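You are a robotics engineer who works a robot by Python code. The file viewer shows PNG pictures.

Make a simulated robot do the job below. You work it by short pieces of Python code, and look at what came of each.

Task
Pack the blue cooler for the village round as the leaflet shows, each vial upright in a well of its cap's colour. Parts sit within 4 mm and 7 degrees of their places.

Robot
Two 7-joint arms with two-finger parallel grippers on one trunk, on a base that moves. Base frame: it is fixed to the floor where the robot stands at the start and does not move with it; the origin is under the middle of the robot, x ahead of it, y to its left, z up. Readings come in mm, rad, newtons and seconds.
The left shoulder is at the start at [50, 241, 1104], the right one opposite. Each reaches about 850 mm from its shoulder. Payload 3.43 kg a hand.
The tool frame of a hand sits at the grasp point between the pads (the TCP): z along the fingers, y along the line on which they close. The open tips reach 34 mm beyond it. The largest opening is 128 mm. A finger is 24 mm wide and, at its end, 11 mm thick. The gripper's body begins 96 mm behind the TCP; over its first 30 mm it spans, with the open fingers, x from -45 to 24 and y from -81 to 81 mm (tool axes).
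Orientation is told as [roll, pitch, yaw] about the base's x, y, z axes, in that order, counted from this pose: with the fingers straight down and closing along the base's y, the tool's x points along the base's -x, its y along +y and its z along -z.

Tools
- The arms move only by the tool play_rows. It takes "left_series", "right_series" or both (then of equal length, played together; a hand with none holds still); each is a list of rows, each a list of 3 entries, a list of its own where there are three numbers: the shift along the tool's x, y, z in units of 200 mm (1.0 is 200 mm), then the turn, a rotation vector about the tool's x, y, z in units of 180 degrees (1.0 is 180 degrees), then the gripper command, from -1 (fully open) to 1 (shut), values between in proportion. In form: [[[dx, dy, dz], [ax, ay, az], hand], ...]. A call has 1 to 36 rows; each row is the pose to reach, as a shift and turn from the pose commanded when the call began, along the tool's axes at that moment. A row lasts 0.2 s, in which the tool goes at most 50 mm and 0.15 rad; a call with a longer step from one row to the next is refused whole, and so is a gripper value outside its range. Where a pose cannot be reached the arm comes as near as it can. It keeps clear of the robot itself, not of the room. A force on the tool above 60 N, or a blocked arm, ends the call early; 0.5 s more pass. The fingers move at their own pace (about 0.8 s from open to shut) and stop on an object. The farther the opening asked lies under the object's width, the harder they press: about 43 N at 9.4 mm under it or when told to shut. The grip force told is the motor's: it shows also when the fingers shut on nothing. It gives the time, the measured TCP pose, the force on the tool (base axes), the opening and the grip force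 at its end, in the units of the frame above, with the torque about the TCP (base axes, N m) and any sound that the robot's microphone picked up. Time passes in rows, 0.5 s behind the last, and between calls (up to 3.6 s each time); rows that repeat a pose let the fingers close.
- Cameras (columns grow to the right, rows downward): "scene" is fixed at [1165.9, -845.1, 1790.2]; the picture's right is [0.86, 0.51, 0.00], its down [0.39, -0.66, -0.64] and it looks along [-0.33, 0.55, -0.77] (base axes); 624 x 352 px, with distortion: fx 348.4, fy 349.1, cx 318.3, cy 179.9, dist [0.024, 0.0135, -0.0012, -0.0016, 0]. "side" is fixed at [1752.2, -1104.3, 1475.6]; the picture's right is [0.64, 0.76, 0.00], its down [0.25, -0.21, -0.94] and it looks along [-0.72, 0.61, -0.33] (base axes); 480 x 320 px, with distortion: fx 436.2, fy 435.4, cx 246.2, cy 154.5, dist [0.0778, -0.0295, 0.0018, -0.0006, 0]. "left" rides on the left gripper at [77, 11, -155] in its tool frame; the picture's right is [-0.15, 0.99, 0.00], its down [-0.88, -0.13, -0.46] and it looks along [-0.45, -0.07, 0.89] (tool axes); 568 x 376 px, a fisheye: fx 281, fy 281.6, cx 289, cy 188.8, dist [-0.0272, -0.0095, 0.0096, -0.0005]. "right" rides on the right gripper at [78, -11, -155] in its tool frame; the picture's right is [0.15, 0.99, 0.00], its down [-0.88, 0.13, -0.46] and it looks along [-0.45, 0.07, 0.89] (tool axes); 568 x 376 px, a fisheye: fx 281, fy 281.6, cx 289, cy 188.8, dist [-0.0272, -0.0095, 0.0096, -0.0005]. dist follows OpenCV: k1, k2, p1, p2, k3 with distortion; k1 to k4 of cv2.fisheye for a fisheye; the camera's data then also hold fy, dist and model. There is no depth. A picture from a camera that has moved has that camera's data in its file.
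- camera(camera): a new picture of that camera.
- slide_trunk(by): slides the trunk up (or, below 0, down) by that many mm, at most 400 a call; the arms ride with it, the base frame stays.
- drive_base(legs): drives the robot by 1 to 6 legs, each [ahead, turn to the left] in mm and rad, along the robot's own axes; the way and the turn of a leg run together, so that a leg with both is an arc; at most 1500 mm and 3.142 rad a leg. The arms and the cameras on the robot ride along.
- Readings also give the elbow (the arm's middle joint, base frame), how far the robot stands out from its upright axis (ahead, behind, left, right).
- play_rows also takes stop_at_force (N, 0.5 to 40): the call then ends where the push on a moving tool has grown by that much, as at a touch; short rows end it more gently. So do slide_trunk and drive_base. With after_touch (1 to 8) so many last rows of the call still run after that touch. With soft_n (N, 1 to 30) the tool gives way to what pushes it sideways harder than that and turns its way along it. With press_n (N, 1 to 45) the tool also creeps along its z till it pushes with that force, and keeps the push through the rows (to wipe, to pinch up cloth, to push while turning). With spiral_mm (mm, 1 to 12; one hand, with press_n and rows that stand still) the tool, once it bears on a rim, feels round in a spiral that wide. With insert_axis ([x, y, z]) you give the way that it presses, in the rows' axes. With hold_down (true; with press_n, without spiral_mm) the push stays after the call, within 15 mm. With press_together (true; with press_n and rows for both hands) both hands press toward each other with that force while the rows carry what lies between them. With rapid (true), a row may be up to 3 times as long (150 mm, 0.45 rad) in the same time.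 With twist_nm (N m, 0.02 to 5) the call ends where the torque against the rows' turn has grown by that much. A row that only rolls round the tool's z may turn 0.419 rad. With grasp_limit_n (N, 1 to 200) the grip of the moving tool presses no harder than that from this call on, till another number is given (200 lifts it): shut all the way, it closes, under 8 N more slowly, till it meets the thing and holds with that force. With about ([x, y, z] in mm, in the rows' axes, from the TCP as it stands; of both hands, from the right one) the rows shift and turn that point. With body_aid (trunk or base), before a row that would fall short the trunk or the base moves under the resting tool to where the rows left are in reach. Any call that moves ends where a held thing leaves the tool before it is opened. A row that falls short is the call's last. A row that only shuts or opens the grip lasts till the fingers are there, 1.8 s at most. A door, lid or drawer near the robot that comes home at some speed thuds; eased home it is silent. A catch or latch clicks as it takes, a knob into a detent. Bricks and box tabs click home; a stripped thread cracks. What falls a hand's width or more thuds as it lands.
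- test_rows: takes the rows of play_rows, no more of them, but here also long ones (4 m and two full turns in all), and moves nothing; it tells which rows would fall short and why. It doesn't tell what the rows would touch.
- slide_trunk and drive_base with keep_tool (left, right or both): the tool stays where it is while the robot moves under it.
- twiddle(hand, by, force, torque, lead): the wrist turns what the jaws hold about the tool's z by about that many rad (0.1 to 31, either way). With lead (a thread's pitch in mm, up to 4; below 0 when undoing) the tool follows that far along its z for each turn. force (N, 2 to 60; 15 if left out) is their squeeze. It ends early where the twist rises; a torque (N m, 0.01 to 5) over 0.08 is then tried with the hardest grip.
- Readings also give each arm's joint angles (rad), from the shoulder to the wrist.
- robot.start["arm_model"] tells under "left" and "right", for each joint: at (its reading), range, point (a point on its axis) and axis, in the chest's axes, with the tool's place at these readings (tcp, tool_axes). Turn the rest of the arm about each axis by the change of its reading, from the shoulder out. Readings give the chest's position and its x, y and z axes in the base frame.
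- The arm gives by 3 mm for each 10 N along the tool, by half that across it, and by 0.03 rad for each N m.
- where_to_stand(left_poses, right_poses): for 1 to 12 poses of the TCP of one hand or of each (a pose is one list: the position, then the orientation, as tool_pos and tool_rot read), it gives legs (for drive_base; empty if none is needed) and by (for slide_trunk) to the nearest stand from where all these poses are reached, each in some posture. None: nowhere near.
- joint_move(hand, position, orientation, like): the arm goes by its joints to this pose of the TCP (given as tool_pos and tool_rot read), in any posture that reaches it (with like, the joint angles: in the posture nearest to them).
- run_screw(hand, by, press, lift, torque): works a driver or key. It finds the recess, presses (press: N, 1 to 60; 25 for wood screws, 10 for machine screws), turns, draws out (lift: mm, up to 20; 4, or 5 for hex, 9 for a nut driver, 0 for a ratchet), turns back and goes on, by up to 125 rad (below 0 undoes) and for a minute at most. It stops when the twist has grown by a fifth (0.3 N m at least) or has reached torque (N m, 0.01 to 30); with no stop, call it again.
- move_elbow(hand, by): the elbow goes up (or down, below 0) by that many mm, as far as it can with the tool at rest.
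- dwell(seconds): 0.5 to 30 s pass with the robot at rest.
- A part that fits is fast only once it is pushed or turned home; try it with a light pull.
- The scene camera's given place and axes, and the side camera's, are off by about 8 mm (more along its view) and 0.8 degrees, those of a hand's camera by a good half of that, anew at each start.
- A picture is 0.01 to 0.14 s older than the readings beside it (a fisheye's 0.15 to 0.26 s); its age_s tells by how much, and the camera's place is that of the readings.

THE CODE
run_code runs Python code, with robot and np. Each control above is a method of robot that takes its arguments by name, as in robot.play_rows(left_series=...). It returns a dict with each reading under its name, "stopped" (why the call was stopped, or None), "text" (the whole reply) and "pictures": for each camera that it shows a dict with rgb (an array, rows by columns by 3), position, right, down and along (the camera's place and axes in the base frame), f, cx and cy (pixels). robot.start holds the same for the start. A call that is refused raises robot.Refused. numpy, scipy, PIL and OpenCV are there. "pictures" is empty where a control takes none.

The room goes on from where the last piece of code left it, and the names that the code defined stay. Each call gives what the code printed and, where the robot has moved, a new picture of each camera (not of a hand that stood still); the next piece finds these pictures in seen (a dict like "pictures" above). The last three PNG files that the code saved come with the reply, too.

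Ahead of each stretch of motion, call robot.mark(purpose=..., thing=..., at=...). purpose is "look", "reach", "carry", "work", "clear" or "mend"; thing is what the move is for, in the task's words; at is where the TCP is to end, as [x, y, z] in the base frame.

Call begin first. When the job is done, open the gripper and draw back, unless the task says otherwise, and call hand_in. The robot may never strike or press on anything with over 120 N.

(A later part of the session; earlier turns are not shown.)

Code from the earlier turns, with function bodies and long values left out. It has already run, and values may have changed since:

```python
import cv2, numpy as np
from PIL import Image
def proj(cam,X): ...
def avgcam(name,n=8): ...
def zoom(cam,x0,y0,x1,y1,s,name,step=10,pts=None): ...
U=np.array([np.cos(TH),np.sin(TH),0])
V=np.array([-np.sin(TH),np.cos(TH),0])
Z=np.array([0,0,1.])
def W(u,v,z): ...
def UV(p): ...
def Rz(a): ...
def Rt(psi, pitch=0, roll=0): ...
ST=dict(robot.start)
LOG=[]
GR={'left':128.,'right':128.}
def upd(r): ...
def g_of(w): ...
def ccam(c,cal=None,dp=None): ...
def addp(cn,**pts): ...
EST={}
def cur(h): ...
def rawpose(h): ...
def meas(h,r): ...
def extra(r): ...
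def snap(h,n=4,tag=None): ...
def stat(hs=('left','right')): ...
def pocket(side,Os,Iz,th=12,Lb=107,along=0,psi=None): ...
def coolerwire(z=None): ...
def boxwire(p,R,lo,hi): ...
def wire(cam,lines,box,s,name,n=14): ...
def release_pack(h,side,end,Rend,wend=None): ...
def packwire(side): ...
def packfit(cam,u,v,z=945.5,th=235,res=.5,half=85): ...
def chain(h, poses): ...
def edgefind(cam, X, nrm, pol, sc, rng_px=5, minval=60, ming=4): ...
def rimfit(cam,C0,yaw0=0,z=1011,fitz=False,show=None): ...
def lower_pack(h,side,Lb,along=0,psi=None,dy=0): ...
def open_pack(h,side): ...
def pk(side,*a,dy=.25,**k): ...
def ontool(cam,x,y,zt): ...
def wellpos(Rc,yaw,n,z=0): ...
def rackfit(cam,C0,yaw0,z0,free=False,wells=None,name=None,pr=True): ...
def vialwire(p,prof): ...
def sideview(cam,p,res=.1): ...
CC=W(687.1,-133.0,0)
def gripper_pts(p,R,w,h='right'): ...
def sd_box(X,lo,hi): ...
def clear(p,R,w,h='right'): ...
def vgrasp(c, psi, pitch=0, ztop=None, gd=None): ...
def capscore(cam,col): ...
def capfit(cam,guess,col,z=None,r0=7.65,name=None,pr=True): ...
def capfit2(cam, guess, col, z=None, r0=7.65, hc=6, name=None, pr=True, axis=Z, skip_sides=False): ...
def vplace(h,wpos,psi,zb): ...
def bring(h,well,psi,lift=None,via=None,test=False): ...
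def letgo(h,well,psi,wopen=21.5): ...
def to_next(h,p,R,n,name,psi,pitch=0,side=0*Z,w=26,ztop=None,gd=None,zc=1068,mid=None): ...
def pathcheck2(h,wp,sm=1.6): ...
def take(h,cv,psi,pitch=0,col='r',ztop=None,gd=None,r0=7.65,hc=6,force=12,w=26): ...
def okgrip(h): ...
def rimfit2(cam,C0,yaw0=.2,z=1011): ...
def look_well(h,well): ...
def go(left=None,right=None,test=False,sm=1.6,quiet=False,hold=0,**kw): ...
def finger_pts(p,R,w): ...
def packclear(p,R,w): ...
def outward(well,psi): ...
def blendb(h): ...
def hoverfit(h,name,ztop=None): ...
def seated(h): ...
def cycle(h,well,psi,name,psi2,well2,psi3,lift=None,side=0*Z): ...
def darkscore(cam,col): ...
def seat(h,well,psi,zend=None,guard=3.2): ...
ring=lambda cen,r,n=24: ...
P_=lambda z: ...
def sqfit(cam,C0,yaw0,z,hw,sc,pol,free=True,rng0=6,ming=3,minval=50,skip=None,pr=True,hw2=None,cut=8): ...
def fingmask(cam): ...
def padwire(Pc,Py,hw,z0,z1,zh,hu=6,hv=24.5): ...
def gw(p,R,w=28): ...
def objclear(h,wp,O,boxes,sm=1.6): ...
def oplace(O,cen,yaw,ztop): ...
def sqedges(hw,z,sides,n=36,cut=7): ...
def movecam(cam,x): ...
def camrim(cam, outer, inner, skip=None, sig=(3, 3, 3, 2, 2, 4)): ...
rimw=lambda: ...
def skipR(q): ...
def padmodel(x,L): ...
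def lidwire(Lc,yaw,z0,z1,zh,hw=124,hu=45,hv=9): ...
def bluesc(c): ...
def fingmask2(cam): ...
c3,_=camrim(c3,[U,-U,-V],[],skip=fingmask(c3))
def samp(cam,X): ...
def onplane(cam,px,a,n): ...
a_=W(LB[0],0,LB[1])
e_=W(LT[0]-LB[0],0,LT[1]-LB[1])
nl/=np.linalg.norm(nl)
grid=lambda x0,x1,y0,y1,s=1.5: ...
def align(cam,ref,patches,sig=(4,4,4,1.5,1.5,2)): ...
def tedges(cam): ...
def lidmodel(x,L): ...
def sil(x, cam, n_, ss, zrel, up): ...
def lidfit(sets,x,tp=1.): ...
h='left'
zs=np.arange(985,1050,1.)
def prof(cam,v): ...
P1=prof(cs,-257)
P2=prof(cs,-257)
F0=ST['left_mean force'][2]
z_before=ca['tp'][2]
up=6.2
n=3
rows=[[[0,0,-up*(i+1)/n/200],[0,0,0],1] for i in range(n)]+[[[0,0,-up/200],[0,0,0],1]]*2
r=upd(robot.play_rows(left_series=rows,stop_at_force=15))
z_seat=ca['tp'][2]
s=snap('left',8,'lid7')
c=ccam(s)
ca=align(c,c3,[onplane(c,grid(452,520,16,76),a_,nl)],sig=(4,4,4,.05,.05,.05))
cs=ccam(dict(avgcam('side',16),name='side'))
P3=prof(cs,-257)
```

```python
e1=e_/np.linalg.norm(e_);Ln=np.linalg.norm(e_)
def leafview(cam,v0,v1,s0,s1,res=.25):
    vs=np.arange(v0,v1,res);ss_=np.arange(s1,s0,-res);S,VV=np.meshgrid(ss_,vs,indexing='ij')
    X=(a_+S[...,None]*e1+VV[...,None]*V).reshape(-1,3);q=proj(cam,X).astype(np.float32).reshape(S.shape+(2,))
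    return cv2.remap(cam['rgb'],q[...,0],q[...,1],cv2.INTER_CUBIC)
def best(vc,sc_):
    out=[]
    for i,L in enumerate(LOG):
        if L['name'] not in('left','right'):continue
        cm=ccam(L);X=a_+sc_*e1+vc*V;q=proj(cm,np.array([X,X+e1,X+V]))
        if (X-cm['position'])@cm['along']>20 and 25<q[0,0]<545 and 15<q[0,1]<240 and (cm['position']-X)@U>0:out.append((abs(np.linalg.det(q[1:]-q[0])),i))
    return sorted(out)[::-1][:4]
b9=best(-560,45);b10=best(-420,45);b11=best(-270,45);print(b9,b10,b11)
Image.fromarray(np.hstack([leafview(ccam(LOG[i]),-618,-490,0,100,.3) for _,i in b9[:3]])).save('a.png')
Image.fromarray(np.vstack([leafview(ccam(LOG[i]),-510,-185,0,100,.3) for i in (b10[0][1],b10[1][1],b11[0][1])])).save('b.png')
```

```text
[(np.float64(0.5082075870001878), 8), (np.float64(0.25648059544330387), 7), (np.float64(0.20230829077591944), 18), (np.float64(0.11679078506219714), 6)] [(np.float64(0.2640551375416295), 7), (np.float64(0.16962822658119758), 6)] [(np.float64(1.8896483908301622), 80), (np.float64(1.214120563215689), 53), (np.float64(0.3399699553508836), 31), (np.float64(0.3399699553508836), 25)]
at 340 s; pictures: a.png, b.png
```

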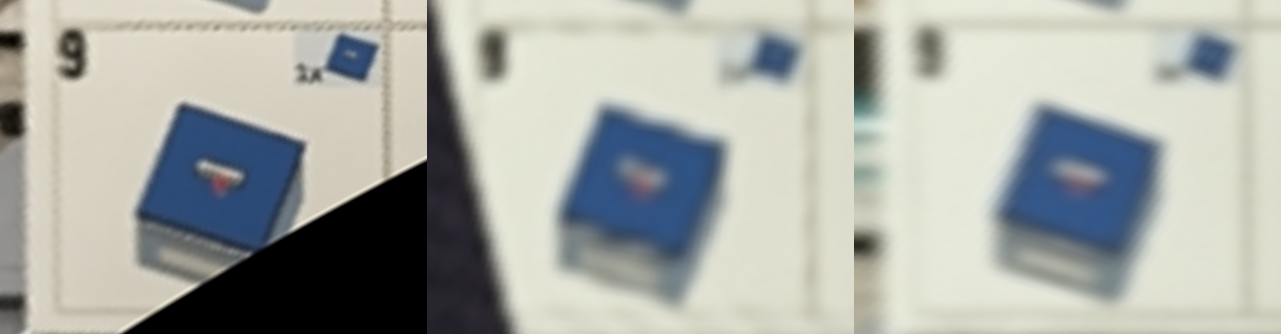

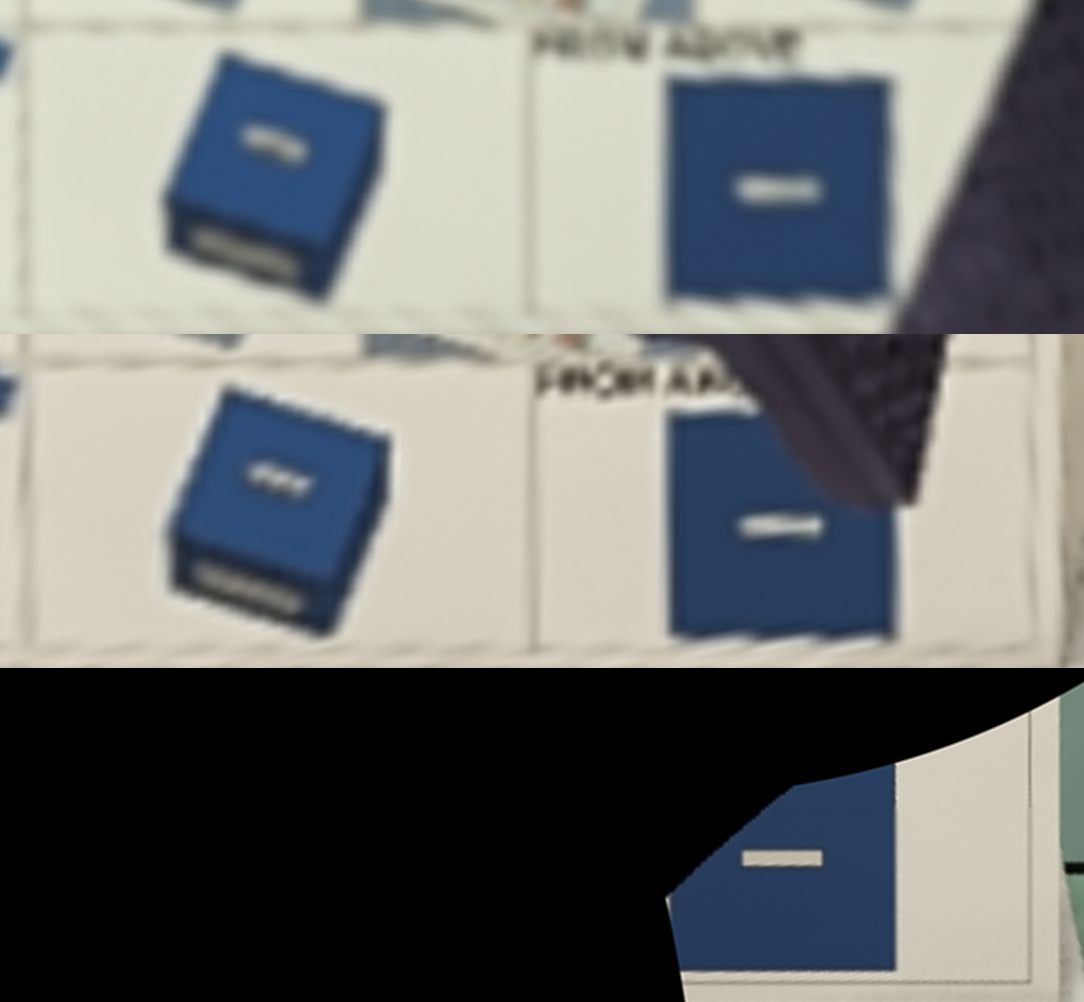

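```python
h='left';p,R=cur(h);d=-.6*U+.2*V
robot.mark(purpose='work',thing='blue lid, lifted clear and pressed home again',at=list(map(float,p+d-2*Z)))
r=go(left=[(p+12.5*Z+d,R,None,5),(p+2*Z+d,R,None,4),(p-6*Z+d,R,None,2.5)],stop_at_force=8,sm=1.0);print([l for l in r['text'].split('\n') if 'ound' in l or 'click' in l])
s=snap('left',6,'lid8');c=ccam(s)
ca=align(c,c3,[onplane(c,grid(452,520,16,76),a_,nl)],sig=(4,4,4,.05,.05,.05));print(UV(ca['tp']),'above the seat by',ca['tp'][2]-z_seat)
if ca['tp'][2]-z_seat<2:
    r=upd(robot.play_rows(left_series=[[[0,0,0],[0,0,0],1]]*11,press_n=45));extra(r);EST[h]=meas(h,r);stat([h]);print(ST.get('left_mean force'))
    print([l for l in r['text'].split('\n') if 'ound' in l or 'click' in l])
    s=snap('left',6,'lid9');c=ccam(s)
    ca=align(c,c3,[onplane(c,grid(452,520,16,76),a_,nl)],sig=(4,4,4,.05,.05,.05));print(UV(ca['tp']),'above the seat by',ca['tp'][2]-z_seat)
```

```text
left err [-0.5 -1.   4. ] [0. 0. 0.]
rows 10 stopped
  > stopped in row 10 (left hand): the force on the tool changed by as much as was asked; the commanded pose now lies on the row's line, as far along as the tool got
left uvz [ 687.  -132.6 1075.9] rpy [  0.1   0.  -90. ] w 17.3 gf 43.3 F [-0.9  1.2 -1. ] M [-0.55 -0.42 -0.21] q [ 1.96 -0.23 -1.68  1.4   1.98 -1.45  0.02] elb [ 701. -430. 1342.]
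[]
align [ 0.45 -0.31 -0.6   0.   -0.   -0.  ] cost 1.6 from 13.9
[ 687.5 -132.9 1075.3] above the seat by -0.27426664055838046
left uvz [ 687.  -132.5 1075.9] rpy [  0.1   0.  -90. ] w 17.3 gf 43.1 F [-1.4 -1.7 40.2] M [-0.52 -0.22 -0.07] q [ 1.95 -0.23 -1.68  1.39  1.97 -1.46  0.02] elb [ 698. -429. 1338.]
[-0.81, -1.17, 33.8]
[]
align [ 0.59 -0.5  -0.59  0.    0.    0.  ] cost 1.6 from 27.3
[ 687.6 -133.  1075.3] above the seat by -0.2611324247855009
at 345 s; pictures: scene, side
```

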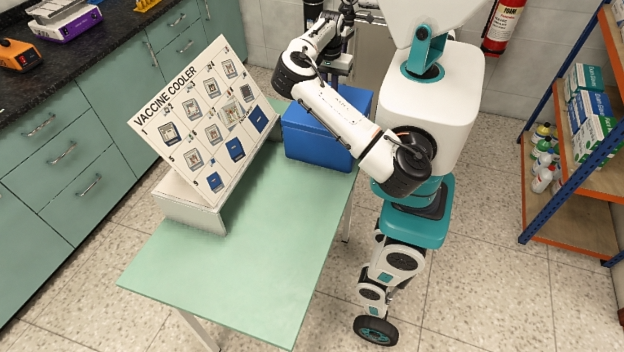

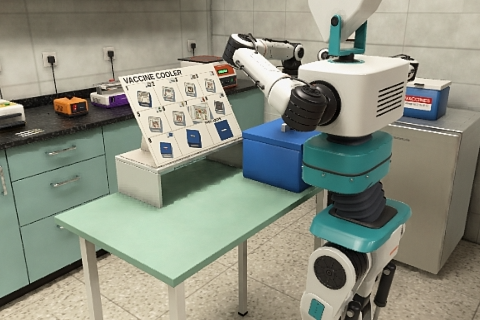

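```python
h='left';up=17.5
robot.mark(purpose='clear',thing='blue lid',at=list(map(float,W(700,-400,1140))))
rows=[[[0,0,-up*(i+1)/3/200],[0,0,0],1] for i in range(3)]+[[[0,0,-up/200],[0,0,0],1]]+[[[0,0,-up/200],[0,0,0],g_of(42)]]
r=upd(robot.play_rows(left_series=rows));GR[h]=42;extra(r);EST[h]=meas(h,r);stat([h])
p,R=cur(h)
wl=[(p+25*Z,R,None,20),(W(689,-150,1140),R,60,36),(W(700,-400,1140),R,90,42)]
wr=[(W(660,190,1100),Rt(0,0,15),90,14)]
r=go(left=wl,right=wr,test=True)
if 'every row' in r['text']:
    go(left=wl,right=wr)
    s=snap('left',8,'end');c=ccam(s);sR=snap('right',8,'endR');cR=ccam(sR)
    csc=ccam(dict(avgcam('scene',8),name='scene'));cs=ccam(dict(avgcam('side',16),name='side'))
    Image.fromarray(cv2.resize(c['rgb'],None,fx=2,fy=2,interpolation=cv2.INTER_CUBIC)).save('a.png')
    zoom(cR,300,0,568,270,4,'b.png');zoom(csc,260,60,400,190,7,'c.png')
```

```text
left uvz [ 686.6 -132.5 1073. ] rpy [  0.1   0.  -90. ] w 41.4 gf 0.1 F [-0.2  0.2  0.1] M [ 0.02 -0.   -0.04] q [ 1.95 -0.23 -1.68  1.4   1.96 -1.45  0.03] elb [ 699. -432. 1338.]
test rows 11 every row is in reach
left err [0.7 1.7 0.7] [-0.11 -0.11  0.  ]
right err [ 1.4  0.2 -0.1] [-0.13 -0.06 -0.25]
rows 11 done
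left uvz [ 700.4 -399.1 1140.4] rpy [  0.    0.1 -90. ] w 89.8 gf 0.1 F [-0.8 -0.1  0.1] M [-0.02 -0.04  0.01] q [ 2.06  0.66 -1.57  2.11  2.06 -1.62 -0.09] elb [ 747. -696. 1353.]
right uvz [ 660.8  190.1 1099.9] rpy [15.1  0.  -0.1] w 89.8 gf 0.0 F [ 0.   0.7 -0.7] M [-0.01  0.02  0.  ] q [ 1.45  1.51 -1.13  1.64 -1.28  1.84 -2.93] elb [ 946.  267. 1233.]
at 350 s; pictures: scene, right, left, side, a.png, b.png, c.png
```

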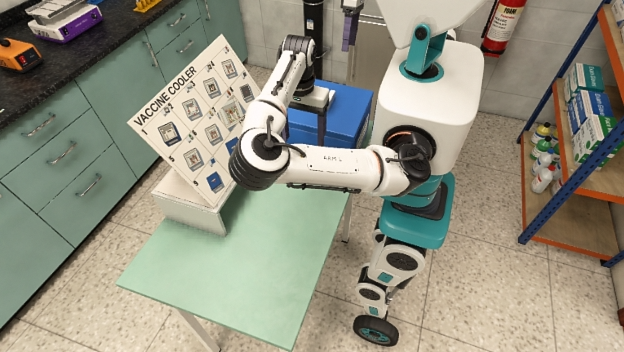

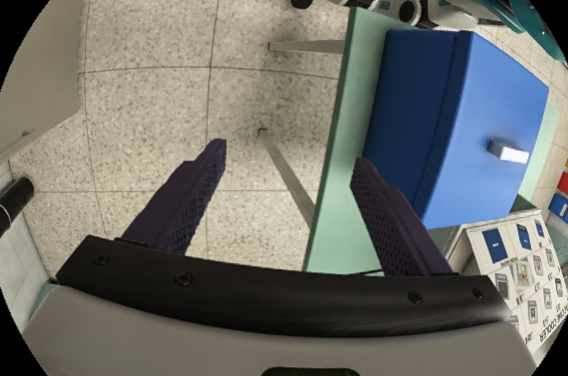

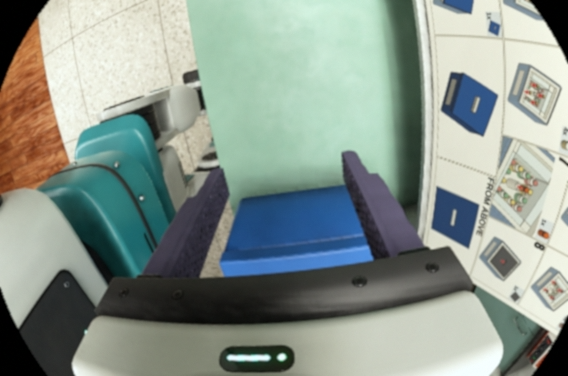

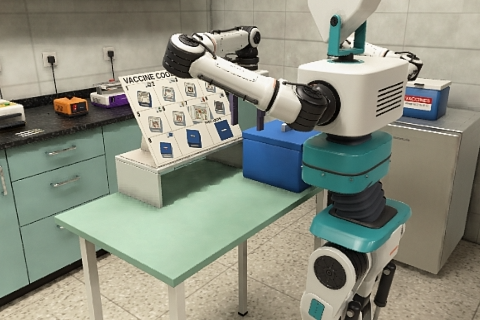

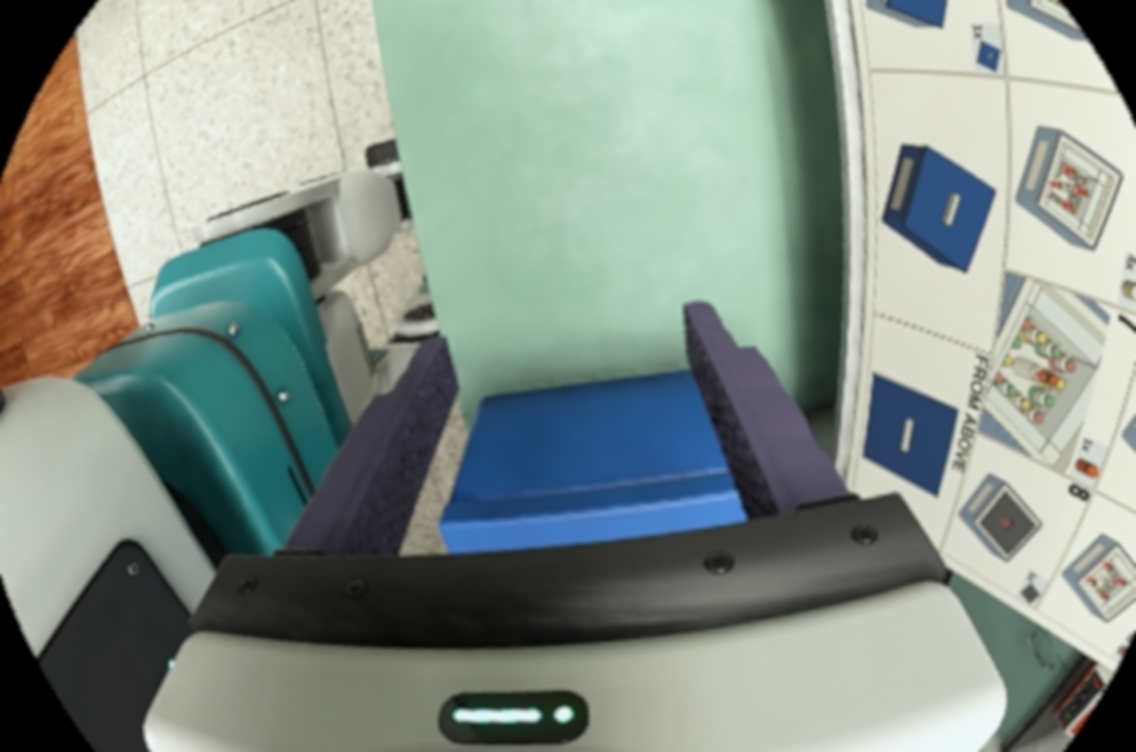

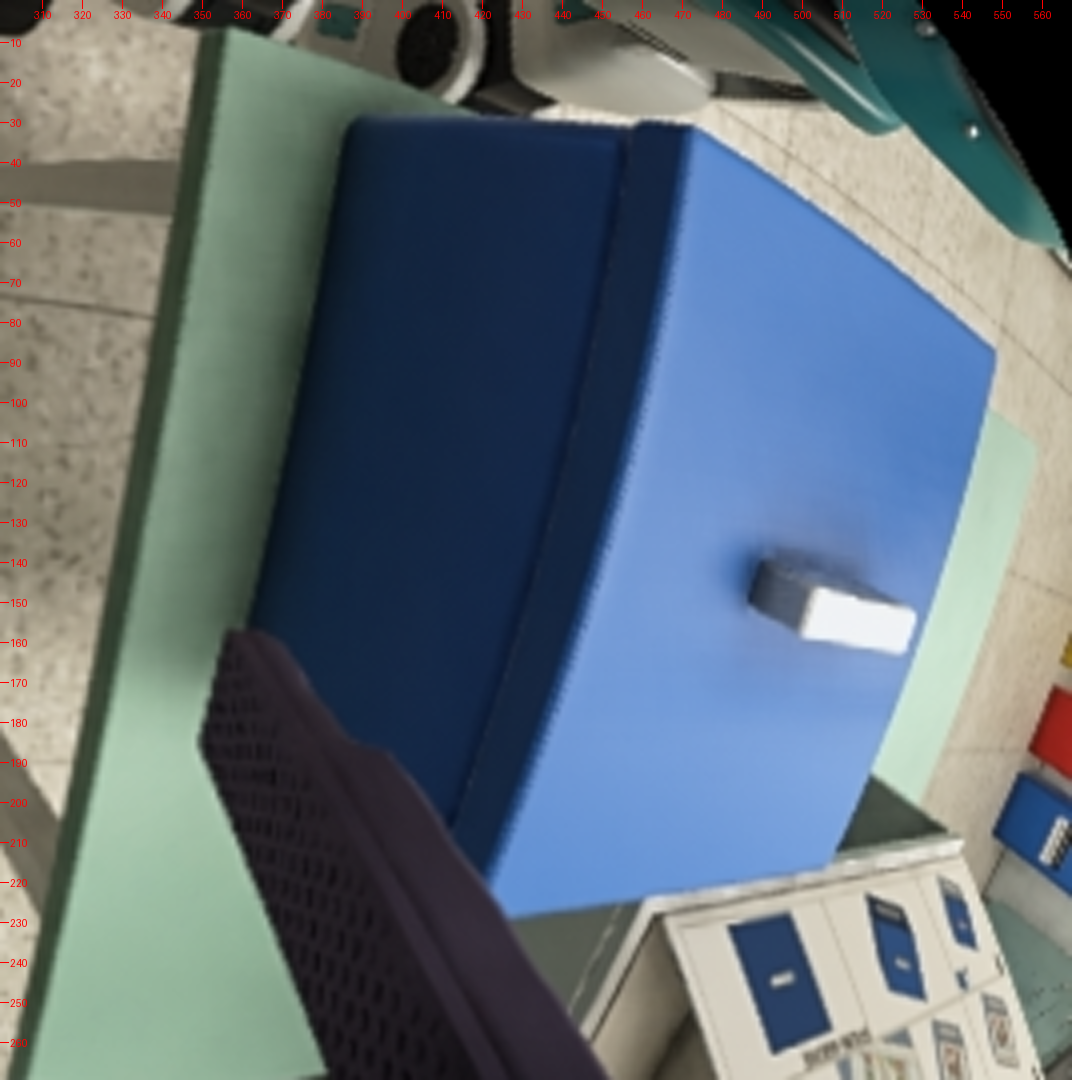

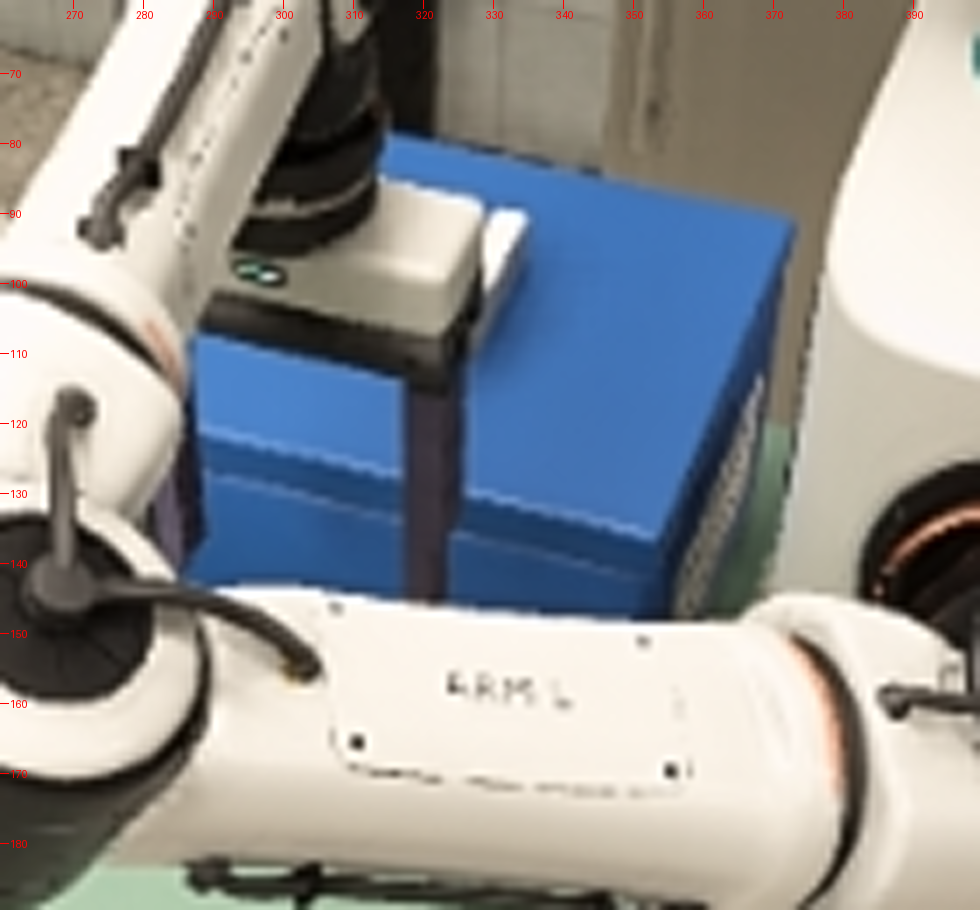

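```python
RR=cR['rgb'][...,0].astype(np.float32)
Lc_,Ly_,Lh_,q=sqfit(cR,CC,.2,1036,123.5,RR,1,free=False,rng0=4,minval=20,skip=lambda q:(q[:,0]<470)&(q[:,1]<222)|(q[:,0]<432)|((q[:,1]>148)&(q[:,1]<168)))
Rc_=Rz(np.radians(.2))@np.stack([U,V,Z],1);C0=CC*np.array([1,1,0])
cRb=dict(cR,rgb=np.clip((cR['rgb']/255.)**.6*255,0,255).astype(np.uint8))
wire(cRb,[(boxwire(C0,Rc_,(-124,-124,1012),(124,124,1036)),(255,0,255)),(boxwire(C0,Rc_,(-124,-124,858),(124,124,1010)),(255,255,0))],(350,15,560,240),5,'a.png',30)
P4=prof(cs,-257);print([(int(z),int(a[2]),int(b[2])) for z,a,b in zip(zs,P2,P4) if 1031<=z<=1038])
```

```text
sq: centre [ 688.6 -131.8] yaw 0.01 half u 123.50 v 123.50 n [44 31  0 33] med 0.02
[(1031, 132, 121), (1032, 138, 126), (1033, 147, 134), (1034, 159, 146), (1035, 170, 159), (1036, 180, 172), (1037, 186, 184), (1038, 188, 192)]
at 350 s; pictures: a.png
```

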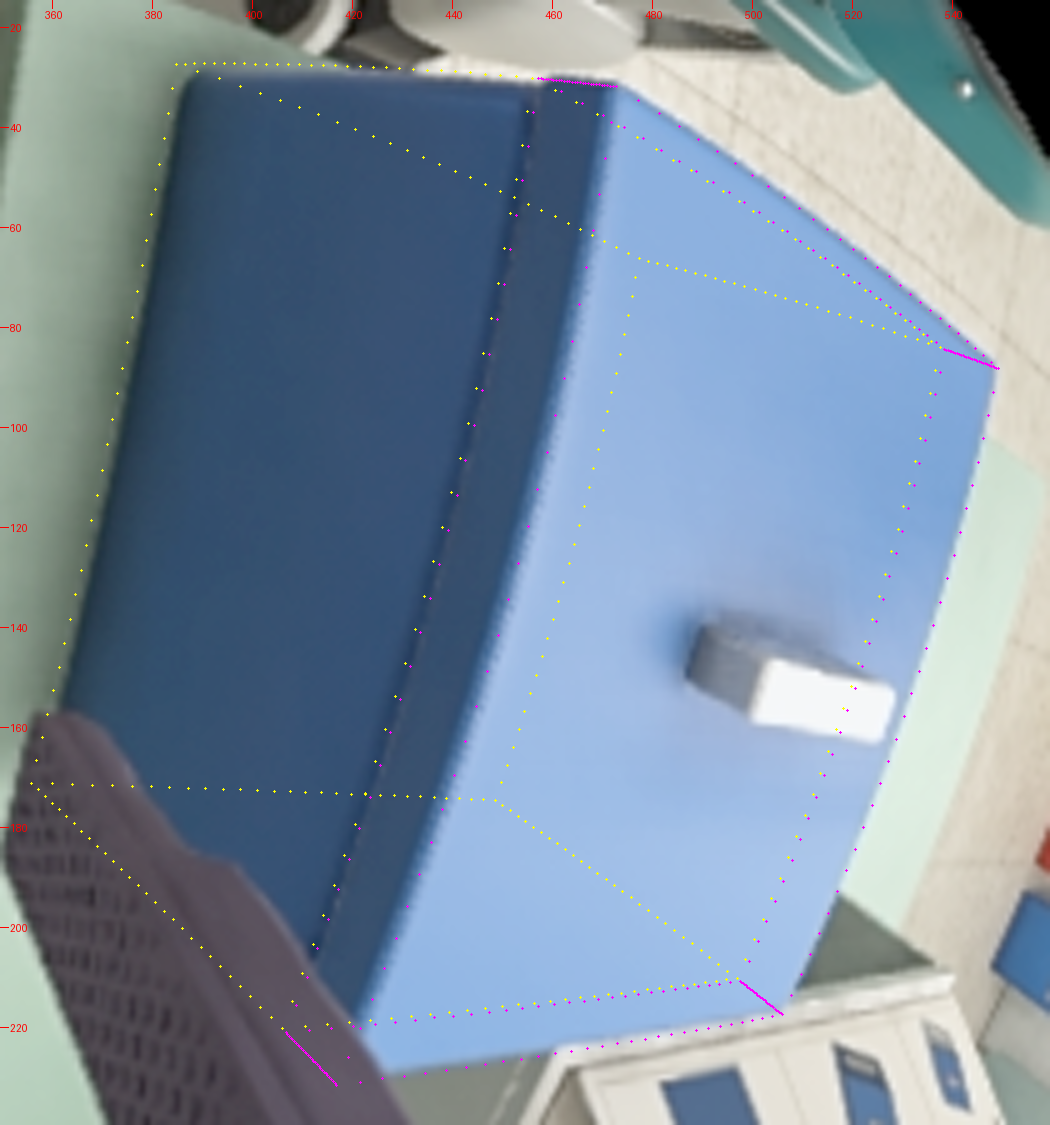

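Request:
hand_in()

```text
Handed in.
```

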